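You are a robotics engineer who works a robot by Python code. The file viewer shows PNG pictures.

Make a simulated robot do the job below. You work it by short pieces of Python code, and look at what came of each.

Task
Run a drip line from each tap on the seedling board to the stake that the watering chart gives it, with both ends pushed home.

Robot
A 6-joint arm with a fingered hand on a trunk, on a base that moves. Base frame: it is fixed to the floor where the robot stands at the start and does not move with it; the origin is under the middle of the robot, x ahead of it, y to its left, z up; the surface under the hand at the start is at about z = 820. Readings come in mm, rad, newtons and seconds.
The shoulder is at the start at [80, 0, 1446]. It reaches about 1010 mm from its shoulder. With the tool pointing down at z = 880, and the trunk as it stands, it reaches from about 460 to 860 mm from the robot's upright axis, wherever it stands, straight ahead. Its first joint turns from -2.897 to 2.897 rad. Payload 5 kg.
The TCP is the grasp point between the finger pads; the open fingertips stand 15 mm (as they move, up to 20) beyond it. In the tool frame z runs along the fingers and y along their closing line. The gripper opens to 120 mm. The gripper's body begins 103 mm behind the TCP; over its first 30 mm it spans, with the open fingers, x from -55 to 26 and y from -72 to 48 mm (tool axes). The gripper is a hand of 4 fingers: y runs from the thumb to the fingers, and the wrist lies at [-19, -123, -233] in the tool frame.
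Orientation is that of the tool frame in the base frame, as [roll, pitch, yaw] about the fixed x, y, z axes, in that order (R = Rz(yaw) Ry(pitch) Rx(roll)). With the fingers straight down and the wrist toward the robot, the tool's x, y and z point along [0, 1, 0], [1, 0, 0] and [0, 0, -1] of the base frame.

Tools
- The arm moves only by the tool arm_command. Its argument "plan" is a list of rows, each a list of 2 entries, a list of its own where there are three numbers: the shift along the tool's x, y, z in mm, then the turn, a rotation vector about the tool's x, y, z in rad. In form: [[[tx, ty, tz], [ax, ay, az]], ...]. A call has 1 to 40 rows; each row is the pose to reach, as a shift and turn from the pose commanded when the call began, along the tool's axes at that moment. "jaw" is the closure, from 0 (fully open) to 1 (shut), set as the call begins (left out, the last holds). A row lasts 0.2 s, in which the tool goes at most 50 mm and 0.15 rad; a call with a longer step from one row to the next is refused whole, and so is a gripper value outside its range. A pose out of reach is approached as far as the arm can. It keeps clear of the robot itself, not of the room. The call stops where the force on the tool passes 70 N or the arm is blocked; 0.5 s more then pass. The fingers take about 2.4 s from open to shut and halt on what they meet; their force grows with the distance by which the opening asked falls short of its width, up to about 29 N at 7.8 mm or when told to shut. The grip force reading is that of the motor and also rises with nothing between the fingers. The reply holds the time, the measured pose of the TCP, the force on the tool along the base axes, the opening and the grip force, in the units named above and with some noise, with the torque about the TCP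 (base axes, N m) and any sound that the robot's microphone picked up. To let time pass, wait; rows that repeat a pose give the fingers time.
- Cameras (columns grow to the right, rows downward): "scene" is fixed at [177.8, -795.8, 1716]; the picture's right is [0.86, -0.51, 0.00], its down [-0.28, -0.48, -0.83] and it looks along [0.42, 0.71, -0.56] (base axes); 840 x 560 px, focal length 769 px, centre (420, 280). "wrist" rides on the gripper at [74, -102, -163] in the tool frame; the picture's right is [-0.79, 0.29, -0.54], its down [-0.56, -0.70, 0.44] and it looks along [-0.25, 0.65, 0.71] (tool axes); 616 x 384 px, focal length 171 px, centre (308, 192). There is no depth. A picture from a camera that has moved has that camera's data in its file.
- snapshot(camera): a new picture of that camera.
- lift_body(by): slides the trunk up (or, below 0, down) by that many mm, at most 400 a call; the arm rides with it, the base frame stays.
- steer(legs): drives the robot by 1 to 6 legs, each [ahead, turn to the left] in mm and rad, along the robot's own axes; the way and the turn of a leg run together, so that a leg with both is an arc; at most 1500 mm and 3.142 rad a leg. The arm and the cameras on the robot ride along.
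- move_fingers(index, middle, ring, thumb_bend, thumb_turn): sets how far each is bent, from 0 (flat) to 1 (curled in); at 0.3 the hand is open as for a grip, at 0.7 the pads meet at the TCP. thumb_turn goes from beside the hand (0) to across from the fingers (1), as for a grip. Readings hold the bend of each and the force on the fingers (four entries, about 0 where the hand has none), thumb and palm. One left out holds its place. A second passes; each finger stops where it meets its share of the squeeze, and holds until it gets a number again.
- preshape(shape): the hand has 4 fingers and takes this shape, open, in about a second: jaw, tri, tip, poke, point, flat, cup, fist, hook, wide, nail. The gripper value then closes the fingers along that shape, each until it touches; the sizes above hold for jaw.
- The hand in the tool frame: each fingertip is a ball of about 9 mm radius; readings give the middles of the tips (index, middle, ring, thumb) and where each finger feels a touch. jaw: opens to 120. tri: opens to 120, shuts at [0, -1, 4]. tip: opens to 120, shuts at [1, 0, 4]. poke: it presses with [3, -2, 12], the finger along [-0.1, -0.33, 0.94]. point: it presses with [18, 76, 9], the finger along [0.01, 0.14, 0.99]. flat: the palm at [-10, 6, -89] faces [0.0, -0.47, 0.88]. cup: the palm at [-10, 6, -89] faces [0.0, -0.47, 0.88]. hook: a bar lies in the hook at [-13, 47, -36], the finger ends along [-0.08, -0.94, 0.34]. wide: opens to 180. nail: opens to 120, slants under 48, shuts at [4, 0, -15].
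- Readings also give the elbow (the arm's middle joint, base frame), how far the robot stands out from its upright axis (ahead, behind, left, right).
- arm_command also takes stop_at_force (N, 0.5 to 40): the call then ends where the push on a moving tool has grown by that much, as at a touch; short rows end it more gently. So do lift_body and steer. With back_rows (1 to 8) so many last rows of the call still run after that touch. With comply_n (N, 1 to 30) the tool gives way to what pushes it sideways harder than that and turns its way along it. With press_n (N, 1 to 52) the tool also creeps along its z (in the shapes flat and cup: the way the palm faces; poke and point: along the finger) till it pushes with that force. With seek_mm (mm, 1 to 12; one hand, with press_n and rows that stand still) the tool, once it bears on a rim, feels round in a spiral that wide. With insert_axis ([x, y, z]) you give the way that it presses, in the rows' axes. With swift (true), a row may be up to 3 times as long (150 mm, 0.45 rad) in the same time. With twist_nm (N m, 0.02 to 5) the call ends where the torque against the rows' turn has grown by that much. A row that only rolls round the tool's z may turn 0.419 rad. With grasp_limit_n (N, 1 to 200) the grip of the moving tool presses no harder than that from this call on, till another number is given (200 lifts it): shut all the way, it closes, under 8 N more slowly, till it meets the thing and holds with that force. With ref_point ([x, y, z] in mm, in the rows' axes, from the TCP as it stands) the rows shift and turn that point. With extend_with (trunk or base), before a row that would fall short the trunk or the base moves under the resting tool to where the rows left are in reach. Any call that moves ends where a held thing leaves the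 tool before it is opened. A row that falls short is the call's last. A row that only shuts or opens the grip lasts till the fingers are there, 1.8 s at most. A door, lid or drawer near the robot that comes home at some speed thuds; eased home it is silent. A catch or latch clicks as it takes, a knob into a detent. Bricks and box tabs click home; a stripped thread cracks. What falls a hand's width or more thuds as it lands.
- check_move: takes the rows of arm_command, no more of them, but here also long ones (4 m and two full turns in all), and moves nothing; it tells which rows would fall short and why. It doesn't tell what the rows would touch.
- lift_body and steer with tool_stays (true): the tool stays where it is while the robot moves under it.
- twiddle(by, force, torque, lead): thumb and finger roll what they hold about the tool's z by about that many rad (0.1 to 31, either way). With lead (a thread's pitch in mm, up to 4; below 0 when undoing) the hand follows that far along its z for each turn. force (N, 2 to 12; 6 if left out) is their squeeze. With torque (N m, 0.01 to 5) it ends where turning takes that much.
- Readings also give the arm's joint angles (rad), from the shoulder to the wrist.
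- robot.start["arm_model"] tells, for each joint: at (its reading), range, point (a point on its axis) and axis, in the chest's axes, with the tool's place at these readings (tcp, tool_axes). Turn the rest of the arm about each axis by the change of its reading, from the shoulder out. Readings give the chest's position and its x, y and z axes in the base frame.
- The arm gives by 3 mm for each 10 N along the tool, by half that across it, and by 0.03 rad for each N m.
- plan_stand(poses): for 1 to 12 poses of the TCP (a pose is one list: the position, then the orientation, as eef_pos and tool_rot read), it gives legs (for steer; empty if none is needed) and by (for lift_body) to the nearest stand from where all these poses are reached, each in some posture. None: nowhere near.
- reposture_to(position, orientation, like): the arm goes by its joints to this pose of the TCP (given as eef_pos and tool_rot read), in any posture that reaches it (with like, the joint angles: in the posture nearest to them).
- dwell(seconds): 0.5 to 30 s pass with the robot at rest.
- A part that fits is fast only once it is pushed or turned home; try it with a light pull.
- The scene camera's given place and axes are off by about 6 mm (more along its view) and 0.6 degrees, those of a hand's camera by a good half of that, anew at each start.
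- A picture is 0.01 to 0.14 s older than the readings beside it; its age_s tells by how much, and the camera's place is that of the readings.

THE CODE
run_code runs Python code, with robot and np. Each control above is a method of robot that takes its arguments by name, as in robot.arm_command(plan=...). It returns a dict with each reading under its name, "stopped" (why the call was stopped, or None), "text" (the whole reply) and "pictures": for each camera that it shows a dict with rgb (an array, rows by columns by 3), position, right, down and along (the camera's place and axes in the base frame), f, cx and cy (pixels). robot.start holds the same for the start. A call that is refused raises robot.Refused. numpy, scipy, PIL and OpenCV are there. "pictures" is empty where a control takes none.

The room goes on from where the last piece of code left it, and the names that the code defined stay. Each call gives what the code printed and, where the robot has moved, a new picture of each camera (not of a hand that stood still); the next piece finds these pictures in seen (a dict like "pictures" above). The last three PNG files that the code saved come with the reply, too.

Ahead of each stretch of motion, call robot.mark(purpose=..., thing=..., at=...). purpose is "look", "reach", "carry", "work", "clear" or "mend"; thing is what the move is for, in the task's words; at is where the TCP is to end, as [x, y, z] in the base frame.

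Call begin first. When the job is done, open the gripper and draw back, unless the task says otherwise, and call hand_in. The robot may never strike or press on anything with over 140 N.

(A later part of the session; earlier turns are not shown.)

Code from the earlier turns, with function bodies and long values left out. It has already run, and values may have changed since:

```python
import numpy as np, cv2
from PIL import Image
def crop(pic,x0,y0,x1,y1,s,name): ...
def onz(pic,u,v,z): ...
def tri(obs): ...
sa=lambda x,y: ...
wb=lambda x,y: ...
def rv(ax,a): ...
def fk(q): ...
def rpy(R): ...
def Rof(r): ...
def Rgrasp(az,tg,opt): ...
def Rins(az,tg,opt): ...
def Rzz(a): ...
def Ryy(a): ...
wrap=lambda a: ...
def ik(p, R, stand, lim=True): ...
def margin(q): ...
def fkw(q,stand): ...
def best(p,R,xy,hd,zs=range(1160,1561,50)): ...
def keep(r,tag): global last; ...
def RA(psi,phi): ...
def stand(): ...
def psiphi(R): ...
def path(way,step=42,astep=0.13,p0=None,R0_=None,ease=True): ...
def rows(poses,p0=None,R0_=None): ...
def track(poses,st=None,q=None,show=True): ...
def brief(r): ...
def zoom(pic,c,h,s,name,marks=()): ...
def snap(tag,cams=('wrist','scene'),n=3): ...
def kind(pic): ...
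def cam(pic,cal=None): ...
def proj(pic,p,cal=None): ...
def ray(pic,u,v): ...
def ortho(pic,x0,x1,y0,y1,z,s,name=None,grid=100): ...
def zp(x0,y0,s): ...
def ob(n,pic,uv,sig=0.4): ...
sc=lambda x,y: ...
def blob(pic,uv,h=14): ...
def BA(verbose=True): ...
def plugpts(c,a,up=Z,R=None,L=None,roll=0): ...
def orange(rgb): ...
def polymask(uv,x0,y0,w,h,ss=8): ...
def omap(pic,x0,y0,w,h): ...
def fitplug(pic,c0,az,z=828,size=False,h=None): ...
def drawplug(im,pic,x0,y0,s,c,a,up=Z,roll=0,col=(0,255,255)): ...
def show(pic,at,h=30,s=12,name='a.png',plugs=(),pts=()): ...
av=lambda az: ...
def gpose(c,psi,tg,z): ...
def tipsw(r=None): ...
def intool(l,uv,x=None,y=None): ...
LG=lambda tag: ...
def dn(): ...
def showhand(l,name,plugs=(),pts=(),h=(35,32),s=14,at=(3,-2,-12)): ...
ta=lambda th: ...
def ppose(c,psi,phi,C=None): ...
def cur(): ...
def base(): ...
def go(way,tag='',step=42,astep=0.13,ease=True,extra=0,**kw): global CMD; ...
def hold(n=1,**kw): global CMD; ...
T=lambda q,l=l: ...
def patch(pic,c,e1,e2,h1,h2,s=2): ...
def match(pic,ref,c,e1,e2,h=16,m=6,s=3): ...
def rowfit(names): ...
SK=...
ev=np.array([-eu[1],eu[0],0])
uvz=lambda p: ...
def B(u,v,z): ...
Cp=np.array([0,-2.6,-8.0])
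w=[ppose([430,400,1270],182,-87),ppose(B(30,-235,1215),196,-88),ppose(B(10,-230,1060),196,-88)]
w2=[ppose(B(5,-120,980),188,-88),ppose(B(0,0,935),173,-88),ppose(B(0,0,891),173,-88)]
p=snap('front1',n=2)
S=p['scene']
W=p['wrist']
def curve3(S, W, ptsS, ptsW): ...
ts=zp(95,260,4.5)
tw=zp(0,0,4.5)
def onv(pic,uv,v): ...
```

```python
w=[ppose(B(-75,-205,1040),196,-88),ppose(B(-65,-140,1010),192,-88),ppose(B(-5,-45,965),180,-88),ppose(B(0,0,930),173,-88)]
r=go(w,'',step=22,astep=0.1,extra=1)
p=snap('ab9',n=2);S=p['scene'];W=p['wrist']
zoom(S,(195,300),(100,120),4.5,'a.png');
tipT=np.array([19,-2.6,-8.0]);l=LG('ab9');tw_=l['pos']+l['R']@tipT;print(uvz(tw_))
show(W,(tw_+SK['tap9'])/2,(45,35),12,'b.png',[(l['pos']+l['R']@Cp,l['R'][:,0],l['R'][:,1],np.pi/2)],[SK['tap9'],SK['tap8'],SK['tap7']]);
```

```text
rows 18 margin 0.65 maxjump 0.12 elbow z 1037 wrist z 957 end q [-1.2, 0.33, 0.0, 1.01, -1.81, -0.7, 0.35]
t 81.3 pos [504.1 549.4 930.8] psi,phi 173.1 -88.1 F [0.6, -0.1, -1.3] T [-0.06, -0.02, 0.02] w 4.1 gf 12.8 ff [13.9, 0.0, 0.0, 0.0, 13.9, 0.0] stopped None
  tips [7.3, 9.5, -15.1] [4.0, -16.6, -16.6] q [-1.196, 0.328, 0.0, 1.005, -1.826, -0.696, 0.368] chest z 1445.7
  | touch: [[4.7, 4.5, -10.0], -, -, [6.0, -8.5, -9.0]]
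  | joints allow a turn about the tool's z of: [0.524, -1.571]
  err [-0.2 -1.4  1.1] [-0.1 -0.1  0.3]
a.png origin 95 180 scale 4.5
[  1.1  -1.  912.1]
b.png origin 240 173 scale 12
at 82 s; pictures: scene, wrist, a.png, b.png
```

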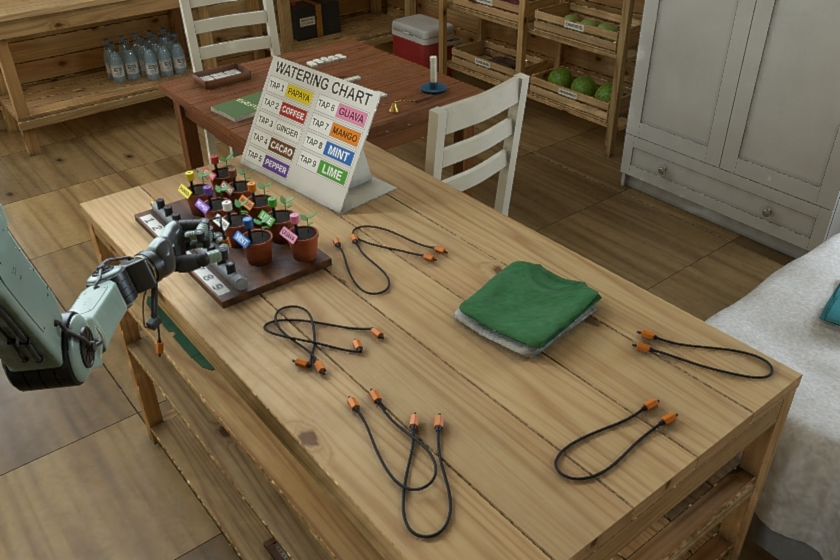

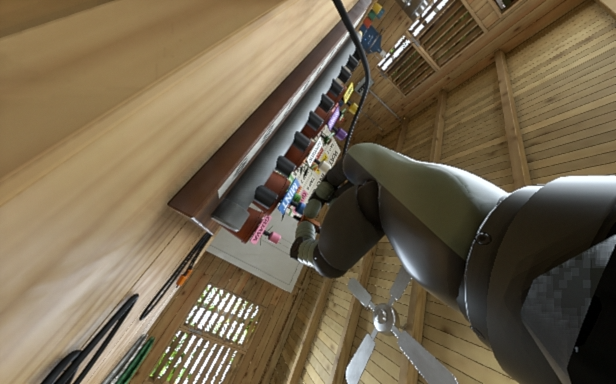

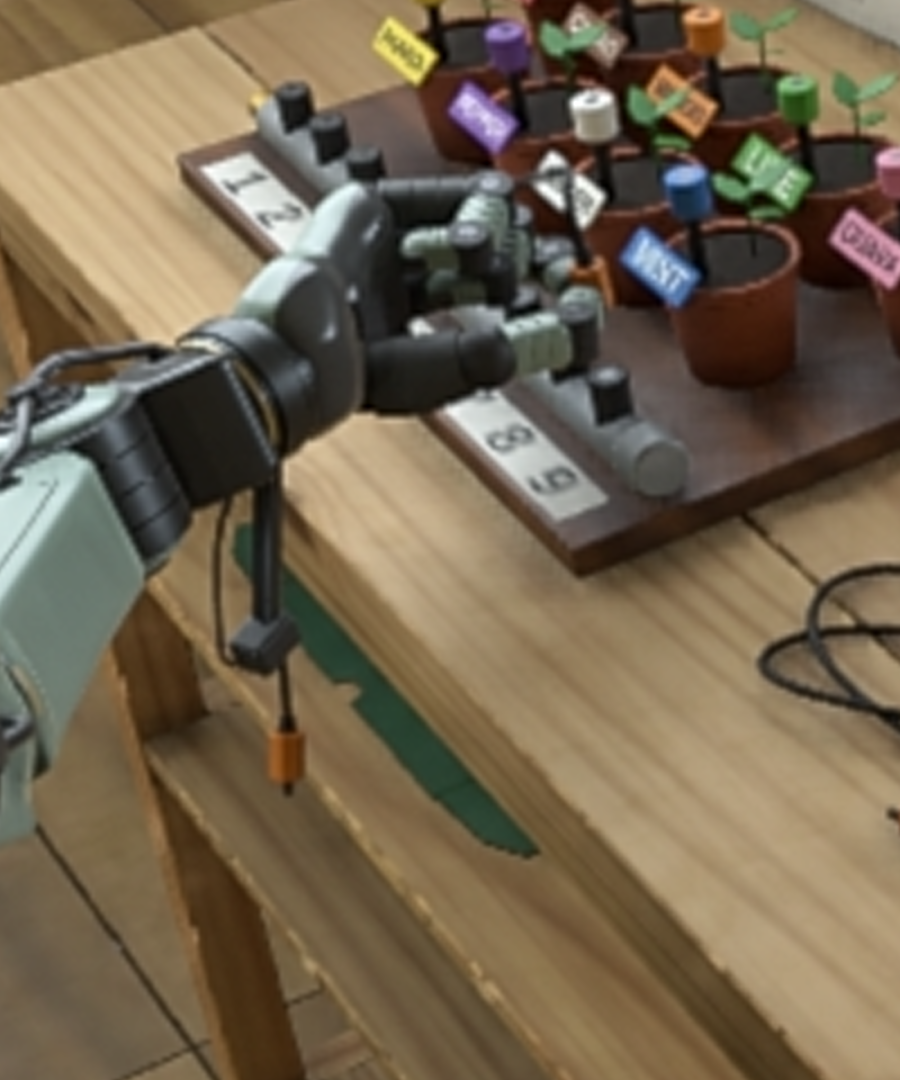

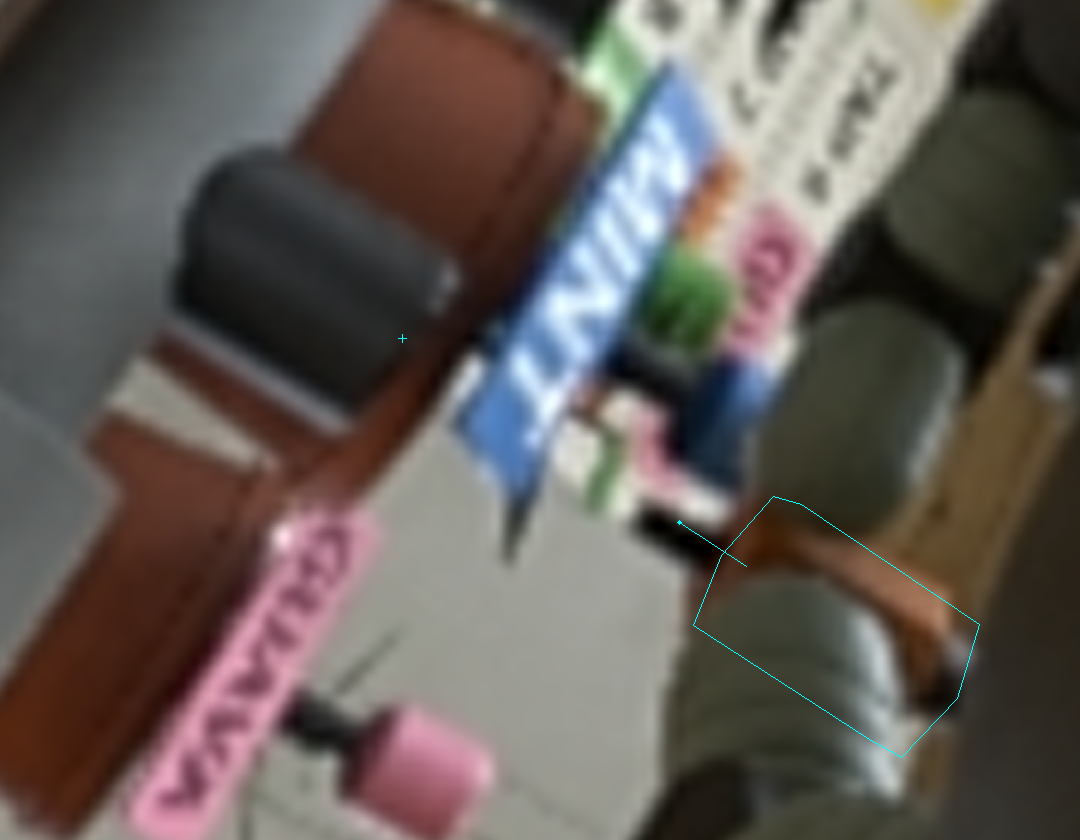

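```python
t=zp(240,173,12)
def ymid(): return (last['fingertips'][0][1]+last['fingertips'][3][1])/2
tipT=intool(l,t(641,519),y=ymid()+0.5);print(tipT,intool(l,t(720,565),y=ymid()+0.5),intool(l,t(960,700),y=ymid()+0.5))
r=go([ppose(SK['tap9']+[0,0,4],173,-88,tipT)],'',step=10,extra=2)
p=snap('ab9b',n=3);S=p['scene'];W=p['wrist'];l=LG('ab9b');tw_=l['pos']+l['R']@tipT;print(uvz(tw_))
show(W,SK['tap9']+[0,0,5],(32,28),16,'a.png',[],[SK['tap9'],tw_,SK['tap8']]);
show(S,SK['tap9']+[0,0,5],(32,28),16,'b.png',[],[SK['tap9'],tw_,SK['tap8']]);
```

```text
[21.8 -3.  -5.4] [12.9 -3.  -6.3] [-14.6  -3.   -9.6]
rows 6 margin 0.85 maxjump 0.04 elbow z 1074 wrist z 934 end q [-1.2, 0.36, 0.0, 0.88, -1.91, -0.73, 0.49]
t 83.6 pos [503.3 551.2 906.6] psi,phi 173.1 -88.1 F [0.1, 0.0, -0.6] T [-0.02, -0.02, -0.03] w 4.6 gf 12.9 ff [13.1, 0.0, 0.0, 0.0, 13.2, 0.0] stopped None
  tips [5.4, 9.7, -14.8] [4.0, -16.6, -16.6] q [-1.199, 0.363, 0.0, 0.878, -1.927, -0.728, 0.503] chest z 1445.7
  | mean force: [0.07, -0.32, -0.36]
  | touch: [[2.5, 3.5, -9.9], -, -, [3.5, -8.9, -8.5]]
  | joints allow a turn about the tool's z of: [0.349, -1.571]
  err [ 0.7 -0.3  0.2] [-0.1 -0.1  0.3]
[  0.3   0.8 885. ]
a.png origin 262 186 scale 16
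b.png origin 198 233 scale 16
at 84 s; pictures: scene, wrist, a.png, b.png
```

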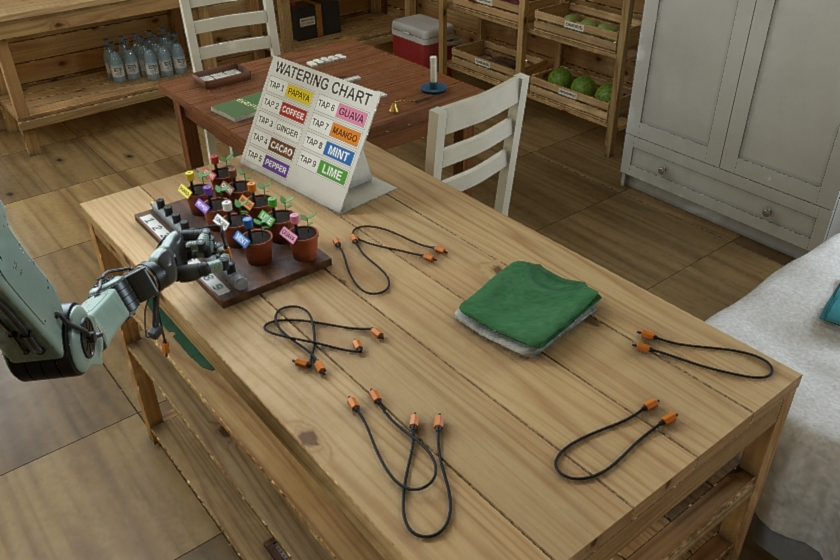

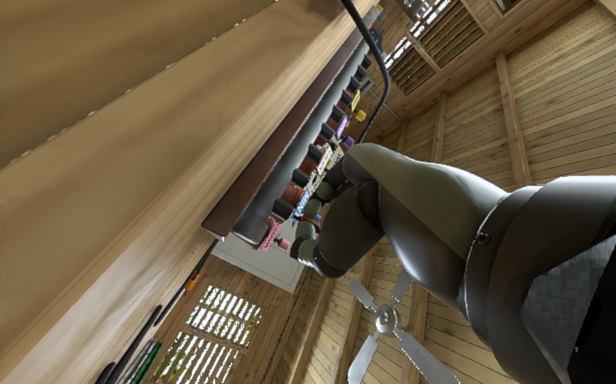

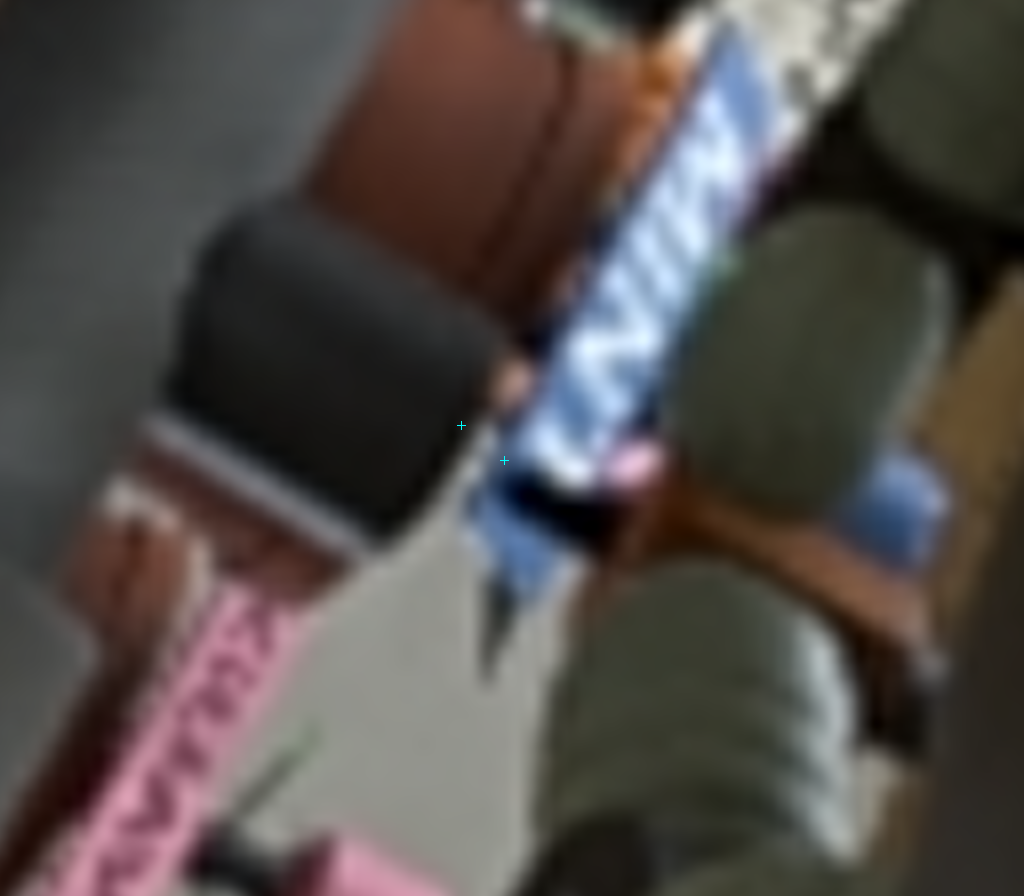

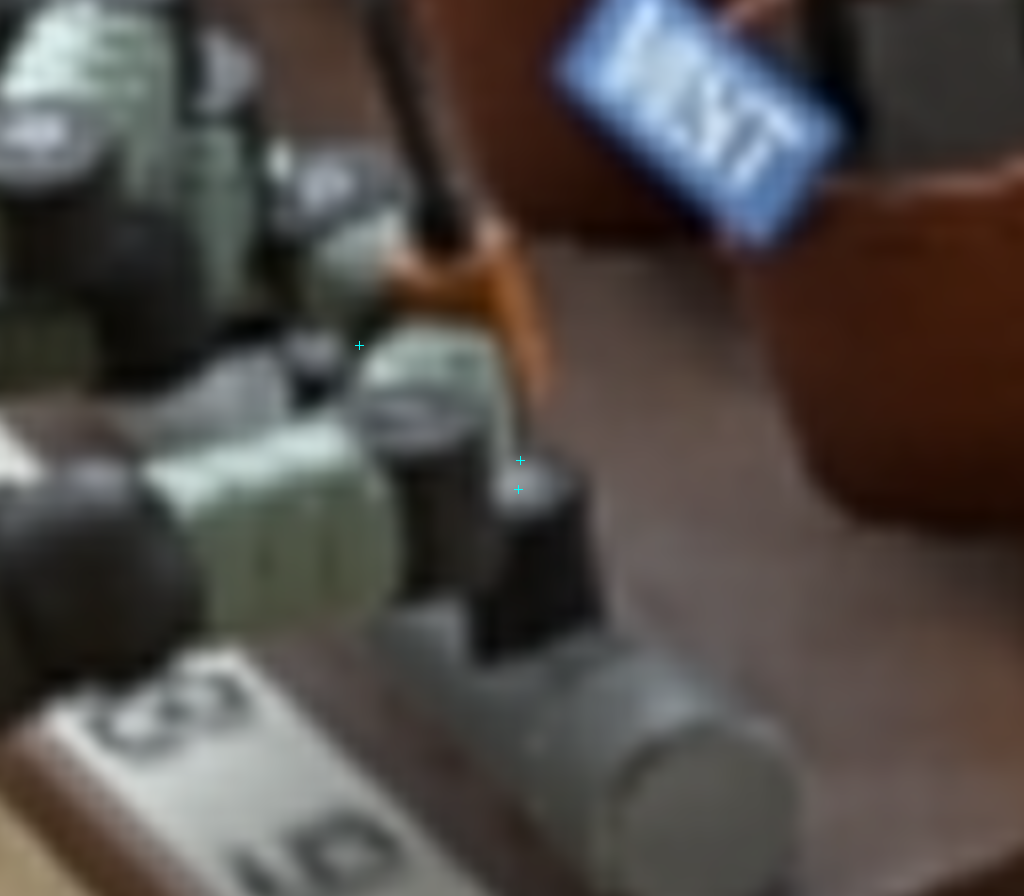

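```python
robot.mark(purpose='work',thing='drip line into tap 9',at=list(ppose(SK['tap9']-[0,0,9],173,-84,tipT)[0]))
def tipw(tp=None):
    p,R=cur();return p+R@(tipT if tp is None else tp)
r=go([ppose(SK['tap9']+[0,0,1],173,-84,tipT),ppose(SK['tap9']-[0,0,10],173,-84,tipT)],'',step=2.5,astep=0.03,stop_at_force=5,ease=False)
print(uvz(tipw()))
p=snap('in9',n=3);S=p['scene'];W=p['wrist']
show(W,SK['tap9']+[0,0,5],(32,28),16,'a.png',[],[SK['tap9'],tipw(),SK['tap8']]);
show(S,SK['tap9']+[0,0,5],(32,28),16,'b.png',[],[SK['tap9'],tipw(),SK['tap8']]);
```

```text
rows 7 margin 0.85 maxjump 0.07 elbow z 1077 wrist z 936 end q [-1.19, 0.37, 0.0, 0.89, -1.83, -0.69, 0.47]
t 86.4 pos [505.2 551.3 897.2] psi,phi 173.2 -83.8 F [-0.2, -1.4, -0.6] T [0.0, 0.01, 0.02] w 4.3 gf 23.5 ff [22.2, 0.0, 0.1, 0.0, 22.7, 0.1] stopped stopped in row 7: the force on the tool changed by as much as was asked; the commanded pose now lies on the row's line, as far along as the tool got
  tips [5.4, 9.7, -14.8] [3.1, -15.7, -15.8] q [-1.19, 0.353, 0.0, 0.922, -1.81, -0.681, 0.436] chest z 1445.6
  | touch: [[1.9, 3.9, -8.9], -, -, [1.9, -8.8, -8.1]]
  | joints allow a turn about the tool's z of: [0.349, -1.571]
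  | stopped in row 7: the force on the tool changed by as much as was asked; the commanded pose now lies on the row's line, as far along as the tool got
[  0.1   1.1 876.1]
a.png origin 268 191 scale 16
b.png origin 198 233 scale 16
at 87 s; pictures: scene, wrist, a.png, b.png
```

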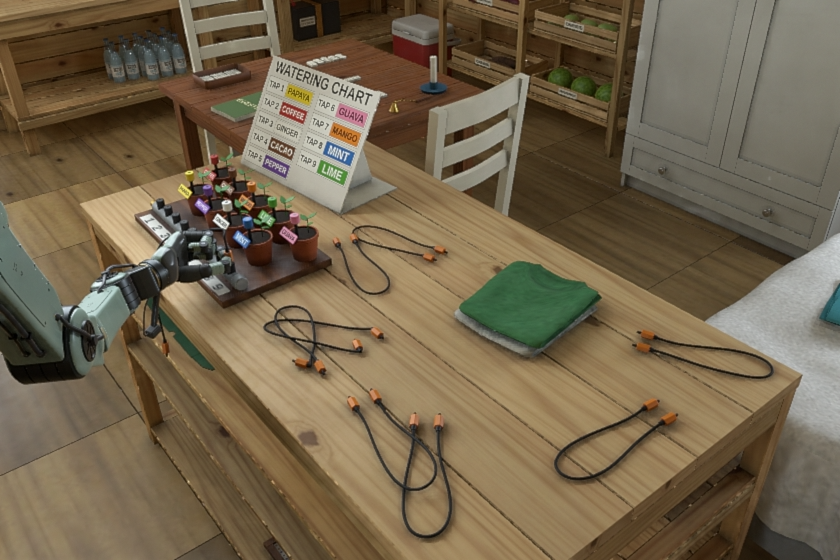

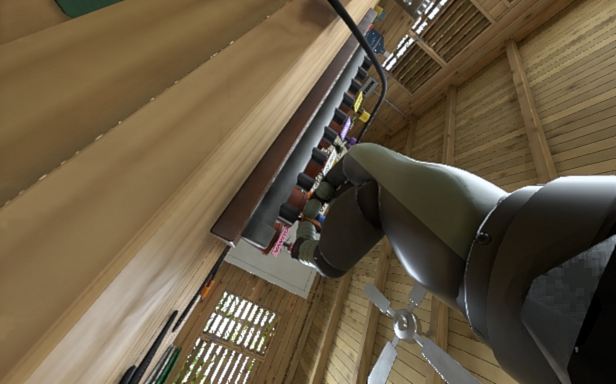

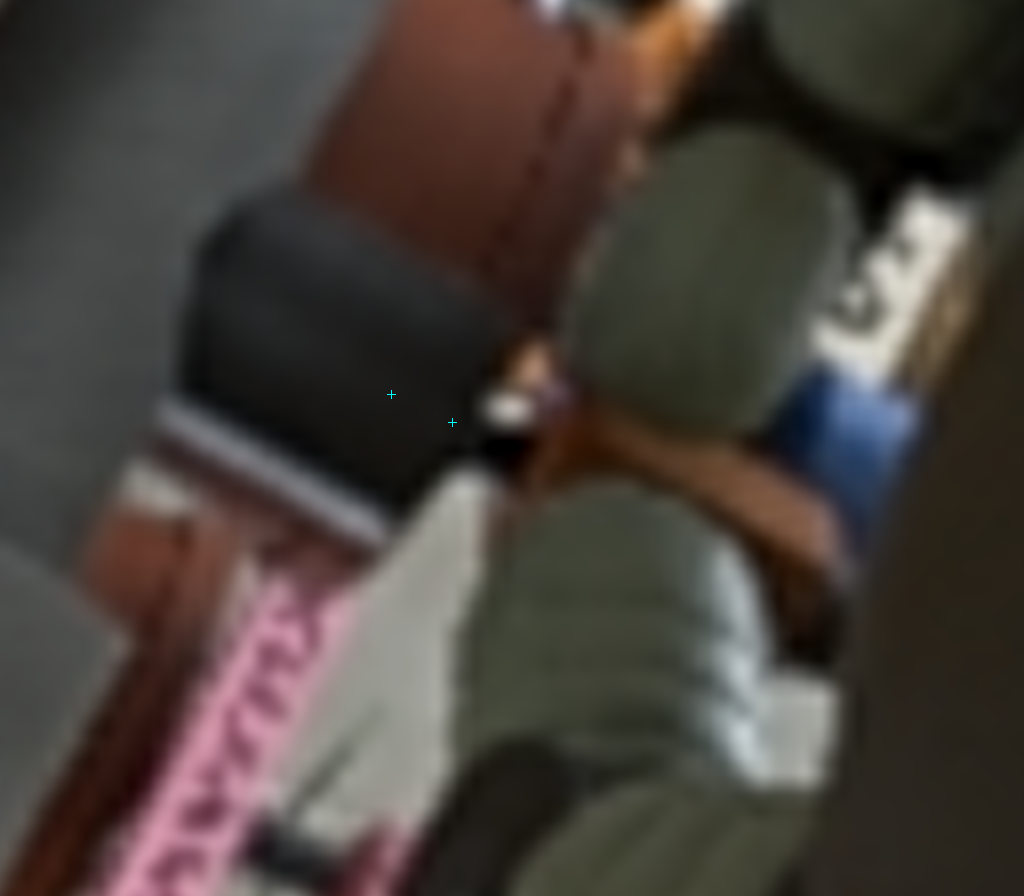

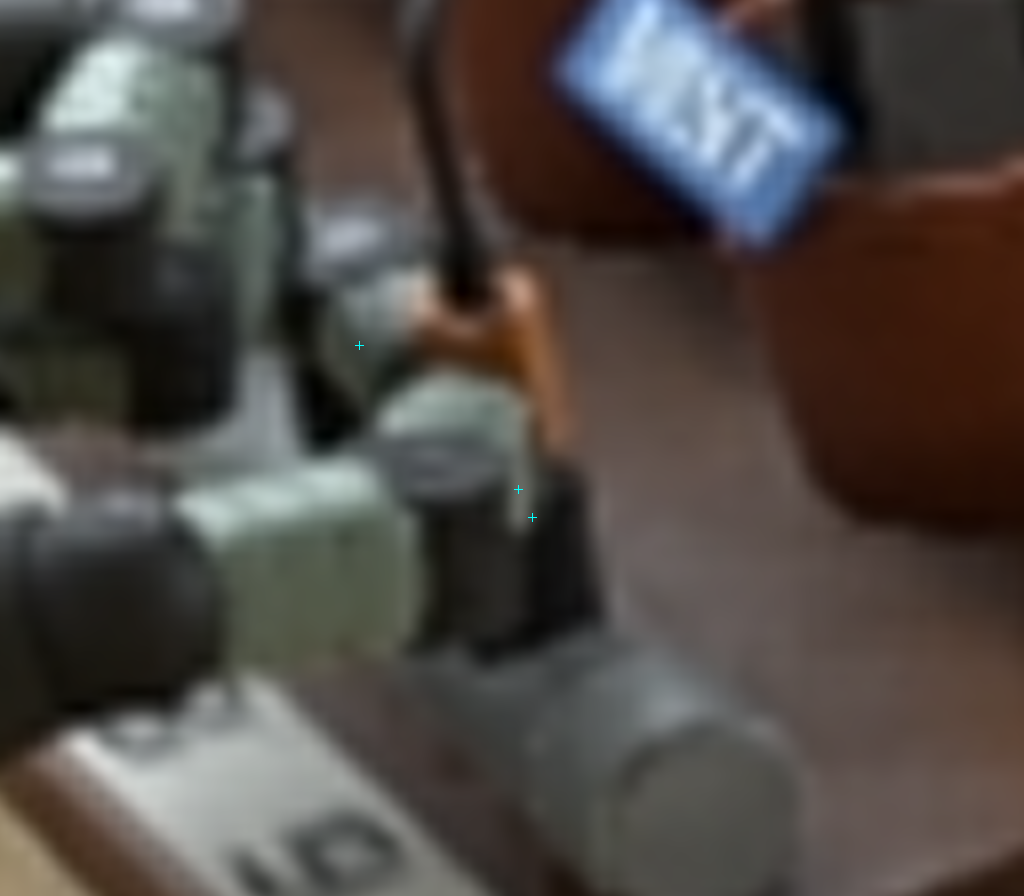

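```python
r=hold(6,press_n=10,insert_axis=dn())
print(uvz(tipw()))
p=snap('in9b',n=3);S=p['scene'];W=p['wrist']
show(W,SK['tap9']+[0,0,5],(32,28),16,'a.png',[],[SK['tap9'],tipw(),SK['tap8']]);
show(S,SK['tap9']+[0,0,5],(32,28),16,'b.png',[],[SK['tap9'],tipw(),SK['tap8']]);
```

```text
t 87.9 pos [504.  551.2 894.7] psi,phi 173.1 -84.1 F [-0.6, -2.9, 8.4] T [-0.02, 0.08, 0.03] w 3.3 gf 28.6 ff [26.0, 0.0, 0.0, 0.0, 27.9, 0.1] stopped None
  tips [4.4, 9.2, -14.2] [1.1, -16.5, -16.8] q [-1.19, 0.367, 0.0, 0.887, -1.841, -0.689, 0.476] chest z 1445.6
  | mean force: [-1.11, -1.73, 6.98]
  | touch: [[1.8, 4.2, -7.8], -, -, [3.0, -8.7, -7.6]]
  | joints allow a turn about the tool's z of: [0.349, -1.396]
[ -0.    0.  873.6]
a.png origin 270 192 scale 16
b.png origin 198 233 scale 16
at 88 s; pictures: scene, wrist, a.png, b.png
```

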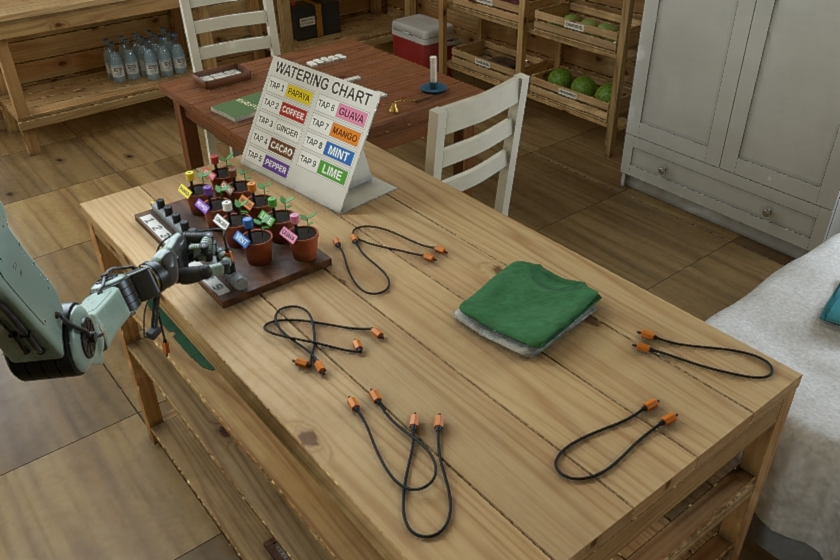

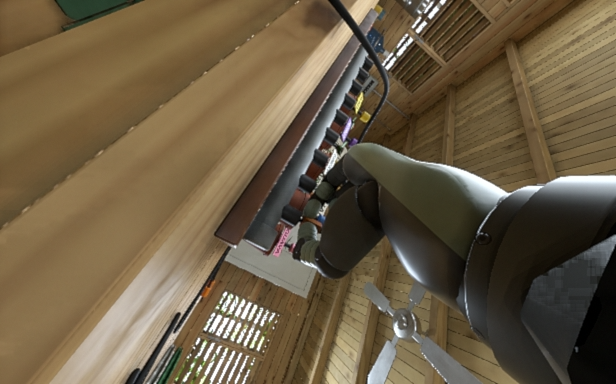

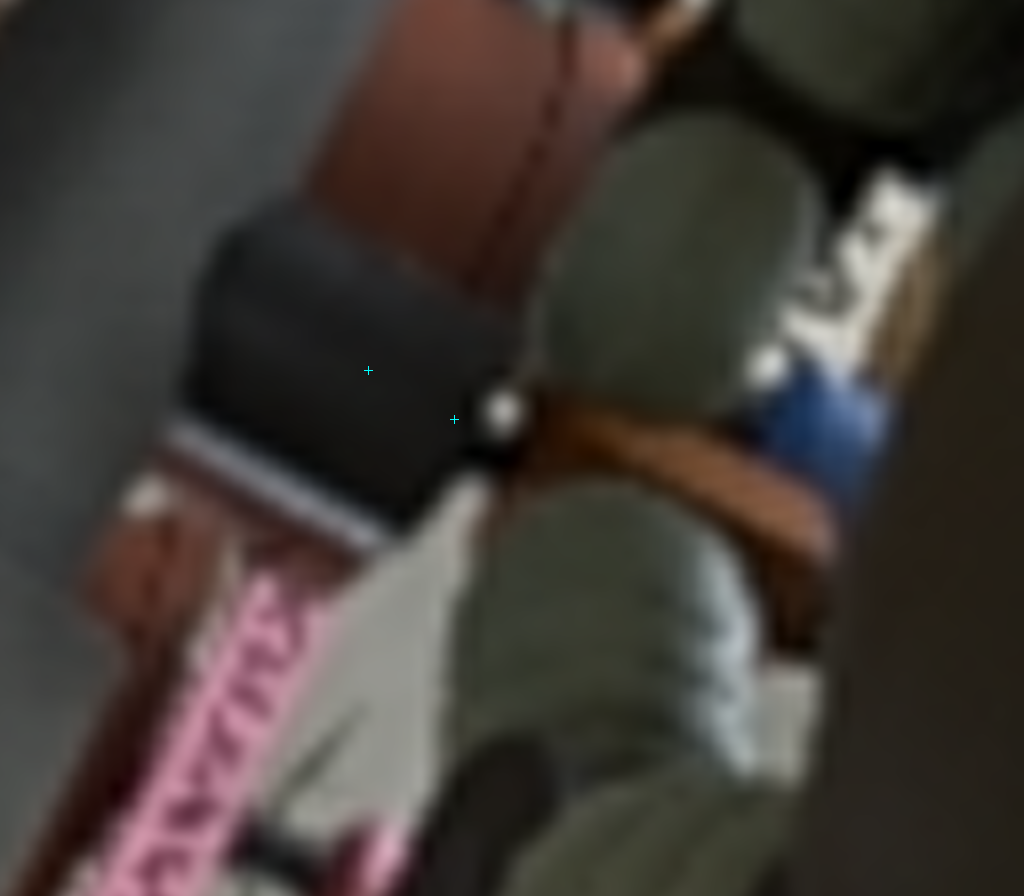

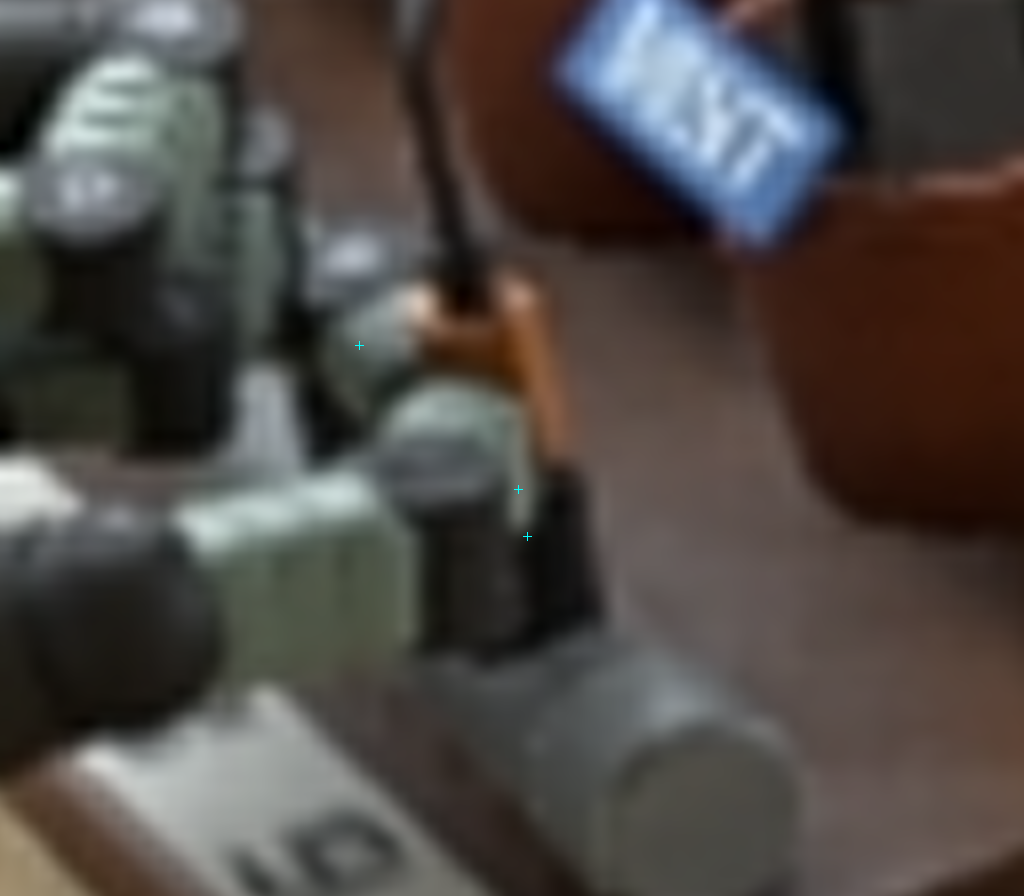

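```python
r=hold(8,press_n=16,insert_axis=dn())
print(uvz(tipw()))
p=snap('in9c',n=3);S=p['scene'];W=p['wrist']
show(W,SK['tap9']+[0,0,5],(32,28),16,'a.png',[],[SK['tap9'],tipw(),SK['tap8']]);
show(S,SK['tap9']+[0,0,5],(32,28),16,'b.png',[],[SK['tap9'],tipw(),SK['tap8']]);
```

```text
t 90.0 pos [505.5 550.8 890.3] psi,phi 173.1 -84.0 F [-2.1, -5.0, 17.3] T [0.07, 0.19, 0.02] w 2.9 gf 28.6 ff [35.4, 0.1, 0.1, 0.0, 29.1, 0.0] stopped None
  tips [4.4, 9.2, -14.2] [1.1, -16.5, -16.8] q [-1.19, 0.377, 0.0, 0.853, -1.871, -0.696, 0.517] chest z 1446.7
  | mean force: [-1.79, -4.22, 13.44]
  | touch: [[4.6, 3.7, -8.1], -, -, [3.8, -9.4, -7.4]]
  | joints allow a turn about the tool's z of: [0.349, -1.396]
[  0.4   1.5 869.2]
a.png origin 272 193 scale 16
b.png origin 198 233 scale 16
at 90 s; pictures: scene, wrist, a.png, b.png
```

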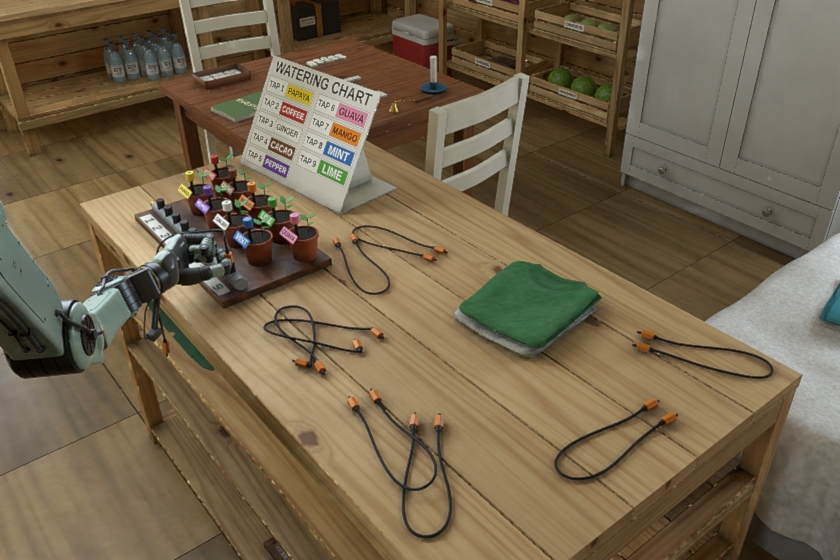

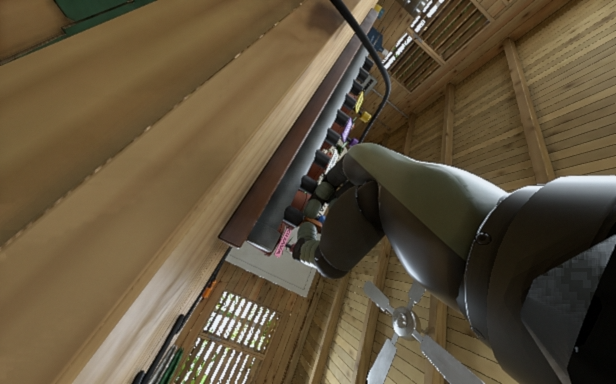

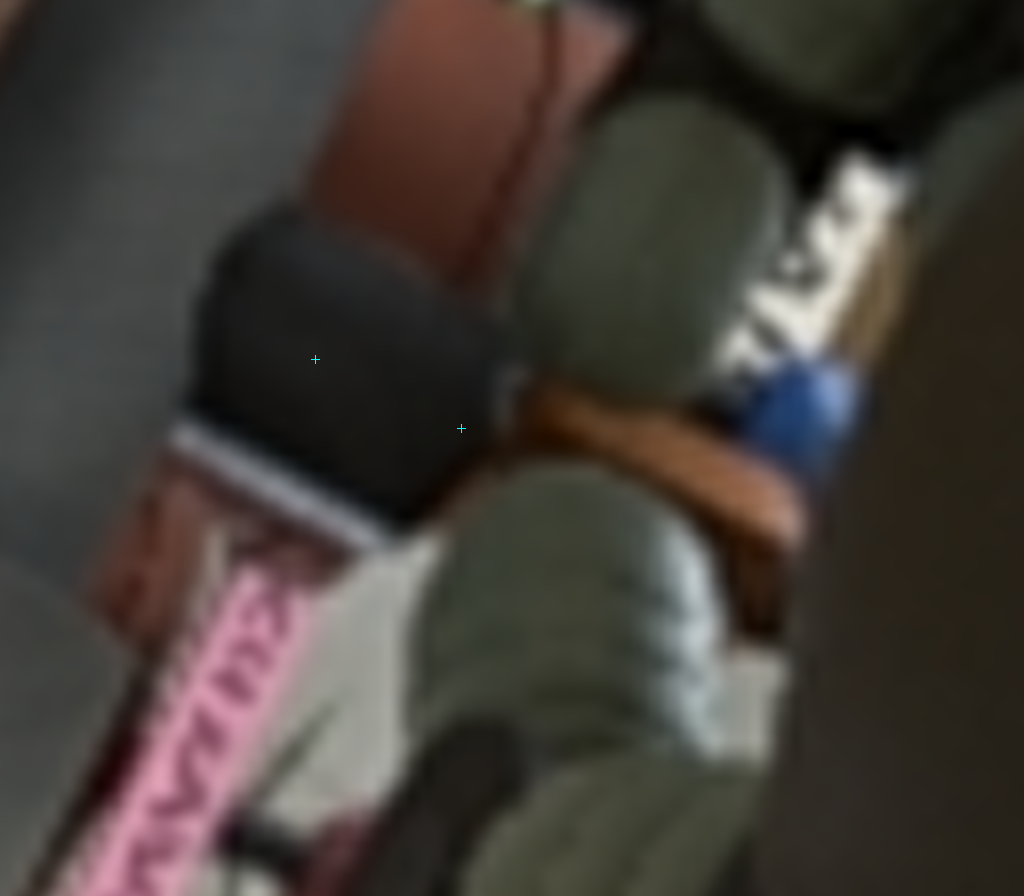

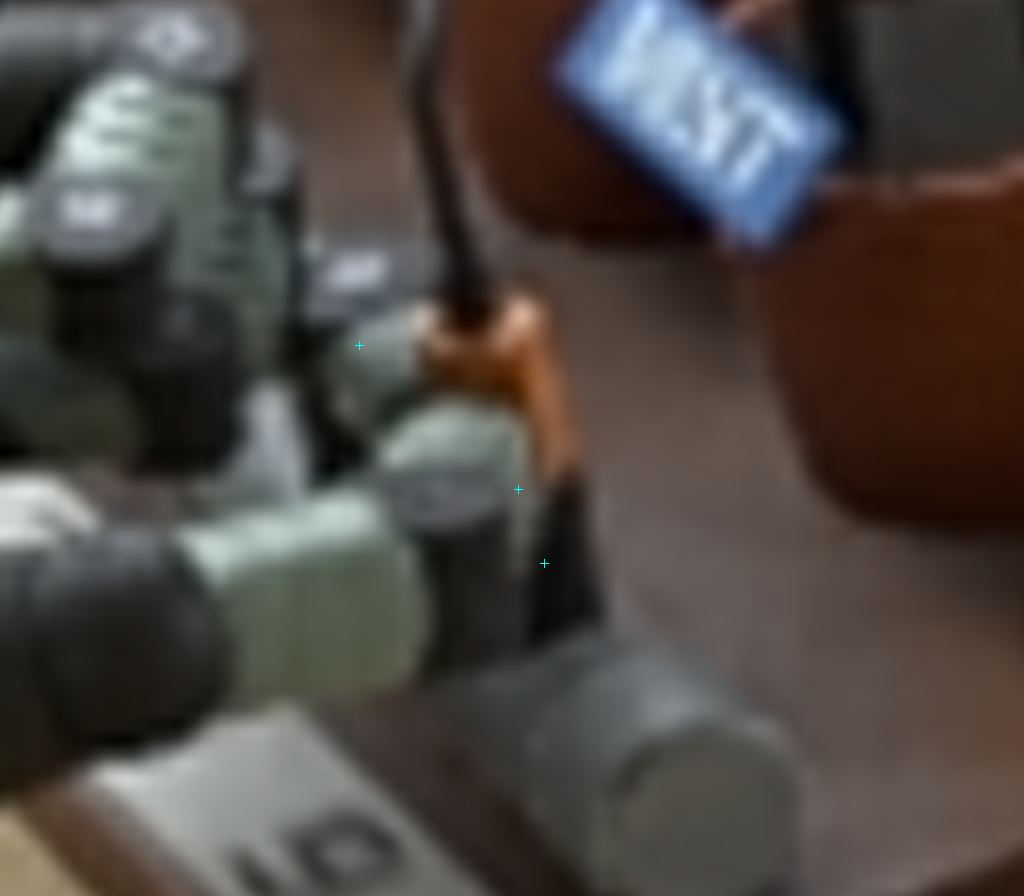

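```python
r=hold(6,comply_n=1.5)
print(uvz(tipw()))
p=snap('in9d',n=3);S=p['scene'];W=p['wrist']
show(W,SK['tap9']+[0,0,5],(32,28),16,'a.png',[],[SK['tap9'],tipw(),SK['tap8']]);
show(S,SK['tap9']+[0,0,5],(32,28),16,'b.png',[],[SK['tap9'],tipw(),SK['tap8']]);
```

```text
t 91.4 pos [505.5 550.9 890.4] psi,phi 173.1 -83.9 F [-1.0, -4.2, 16.5] T [0.14, 0.19, 0.04] w 2.9 gf 28.1 ff [38.6, 0.0, 0.0, 0.0, 29.3, 0.0] stopped None
  tips [4.4, 9.2, -14.2] [1.1, -16.5, -16.8] q [-1.19, 0.377, 0.0, 0.853, -1.873, -0.698, 0.52] chest z 1446.6
  | mean force: [-1.47, -4.83, 17.14]
  | touch: [[5.2, 3.7, -8.5], -, -, [4.5, -9.9, -7.2]]
  | joints allow a turn about the tool's z of: [0.349, -1.396]
[  0.3   1.5 869.3]
a.png origin 272 193 scale 16
b.png origin 198 233 scale 16
at 91 s; pictures: scene, wrist, a.png, b.png
```

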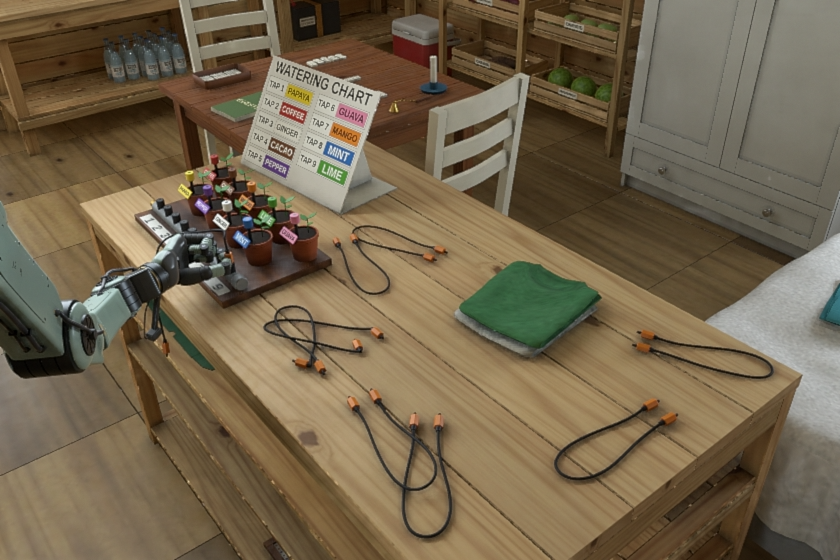

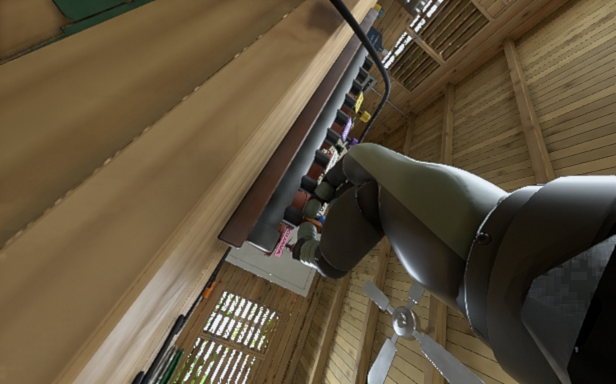

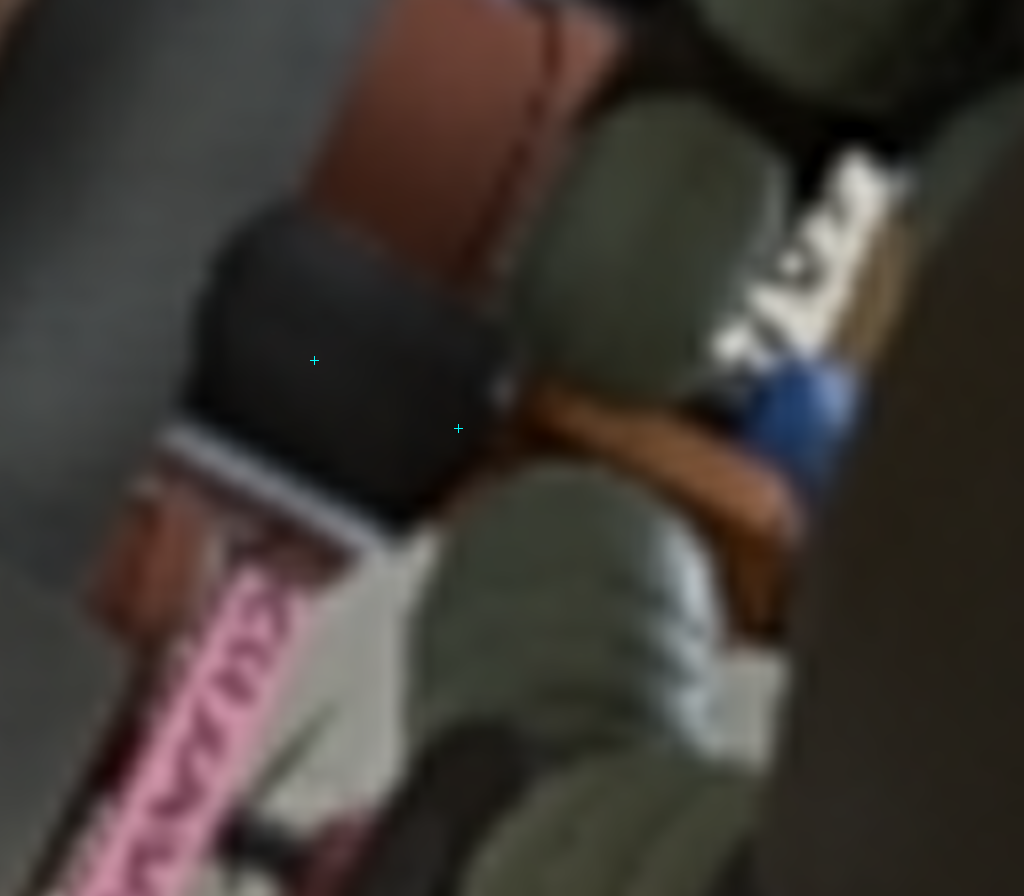

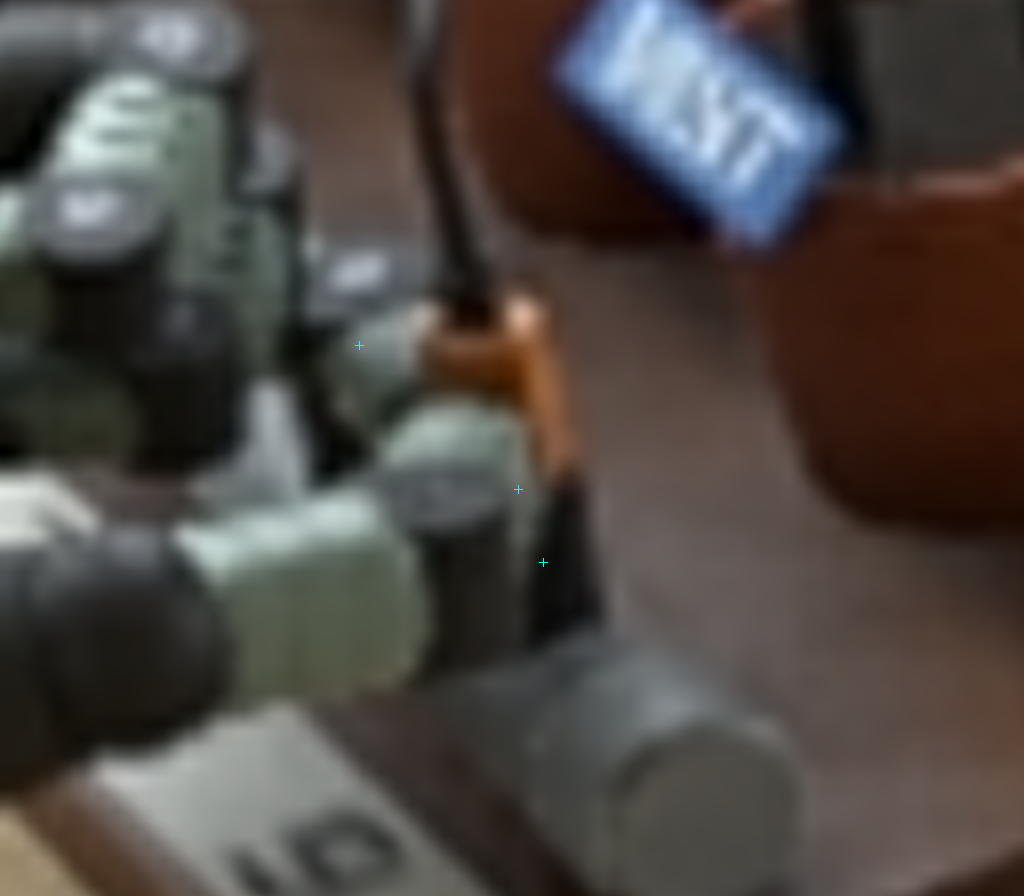

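```python
def two(tag,at,name,h=(24,22),s=14,pts=()):
    p=snap(tag,n=3)
    a=show(p['wrist'],at,h,s,None,[],pts);b=show(p['scene'],at,h,s,None,[],pts)
    im=np.hstack([a,b]);Image.fromarray(im).save(name);return p
r=hold(6,press_n=1,insert_axis=dn());print(uvz(tipw()))
two('rel9',SK['tap9']+[0,0,5],'a.png',pts=[SK['tap9']])
p0,Rc=cur()
r=go([(p0+[0,0,3],Rc)],'',step=0.75,stop_at_force=4,ease=False,extra=2);print(uvz(tipw()))
two('pull9',SK['tap9']+[0,0,5],'b.png',pts=[SK['tap9']]);
```

```text
t 92.8 pos [505.1 550.4 892.5] psi,phi 173.1 -83.8 F [1.0, -0.1, 0.5] T [0.16, 0.08, 0.0] w 3.4 gf 28.8 ff [32.2, 0.0, 0.0, 0.0, 28.4, 0.0] stopped None
  tips [5.9, 9.8, -15.2] [2.1, -16.5, -15.6] q [-1.19, 0.361, 0.0, 0.89, -1.84, -0.686, 0.48] chest z 1446.9
  | mean force: [-0.32, -2.21, 4.18]
  | touch: [[2.4, 4.0, -8.8], -, -, [3.2, -8.5, -8.8]]
  | joints allow a turn about the tool's z of: [0.349, -1.396]
[  0.8   0.9 871.4]
rows 7 margin 0.85 maxjump 0.00 elbow z 1080 wrist z 937 end q [-1.19, 0.36, 0.0, 0.9, -1.83, -0.69, 0.47]
t 94.4 pos [504.6 550.5 893.4] psi,phi 172.7 -83.9 F [0.4, -1.5, 0.2] T [0.15, 0.0, 0.03] w 3.3 gf 29.1 ff [31.4, 0.0, 0.0, 0.0, 28.8, 0.1] stopped stopped in row 5: the force on the tool changed by as much as was asked; the commanded pose now lies on the row's line, as far along as the tool got
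  tips [5.9, 9.8, -15.2] [2.9, -15.6, -15.6] q [-1.194, 0.367, 0.0, 0.885, -1.829, -0.698, 0.466] chest z 1446.9
  | touch: [[3.3, 4.2, -8.2], -, -, [2.4, -9.4, -9.1]]
  | joints allow a turn about the tool's z of: [0.349, -1.396]
  | stopped in row 5: the force on the tool changed by as much as was asked; the commanded pose now lies on the row's line, as far along as the tool got
[  0.7   0.4 872.3]
at 94 s; pictures: scene, wrist, a.png, b.png
```

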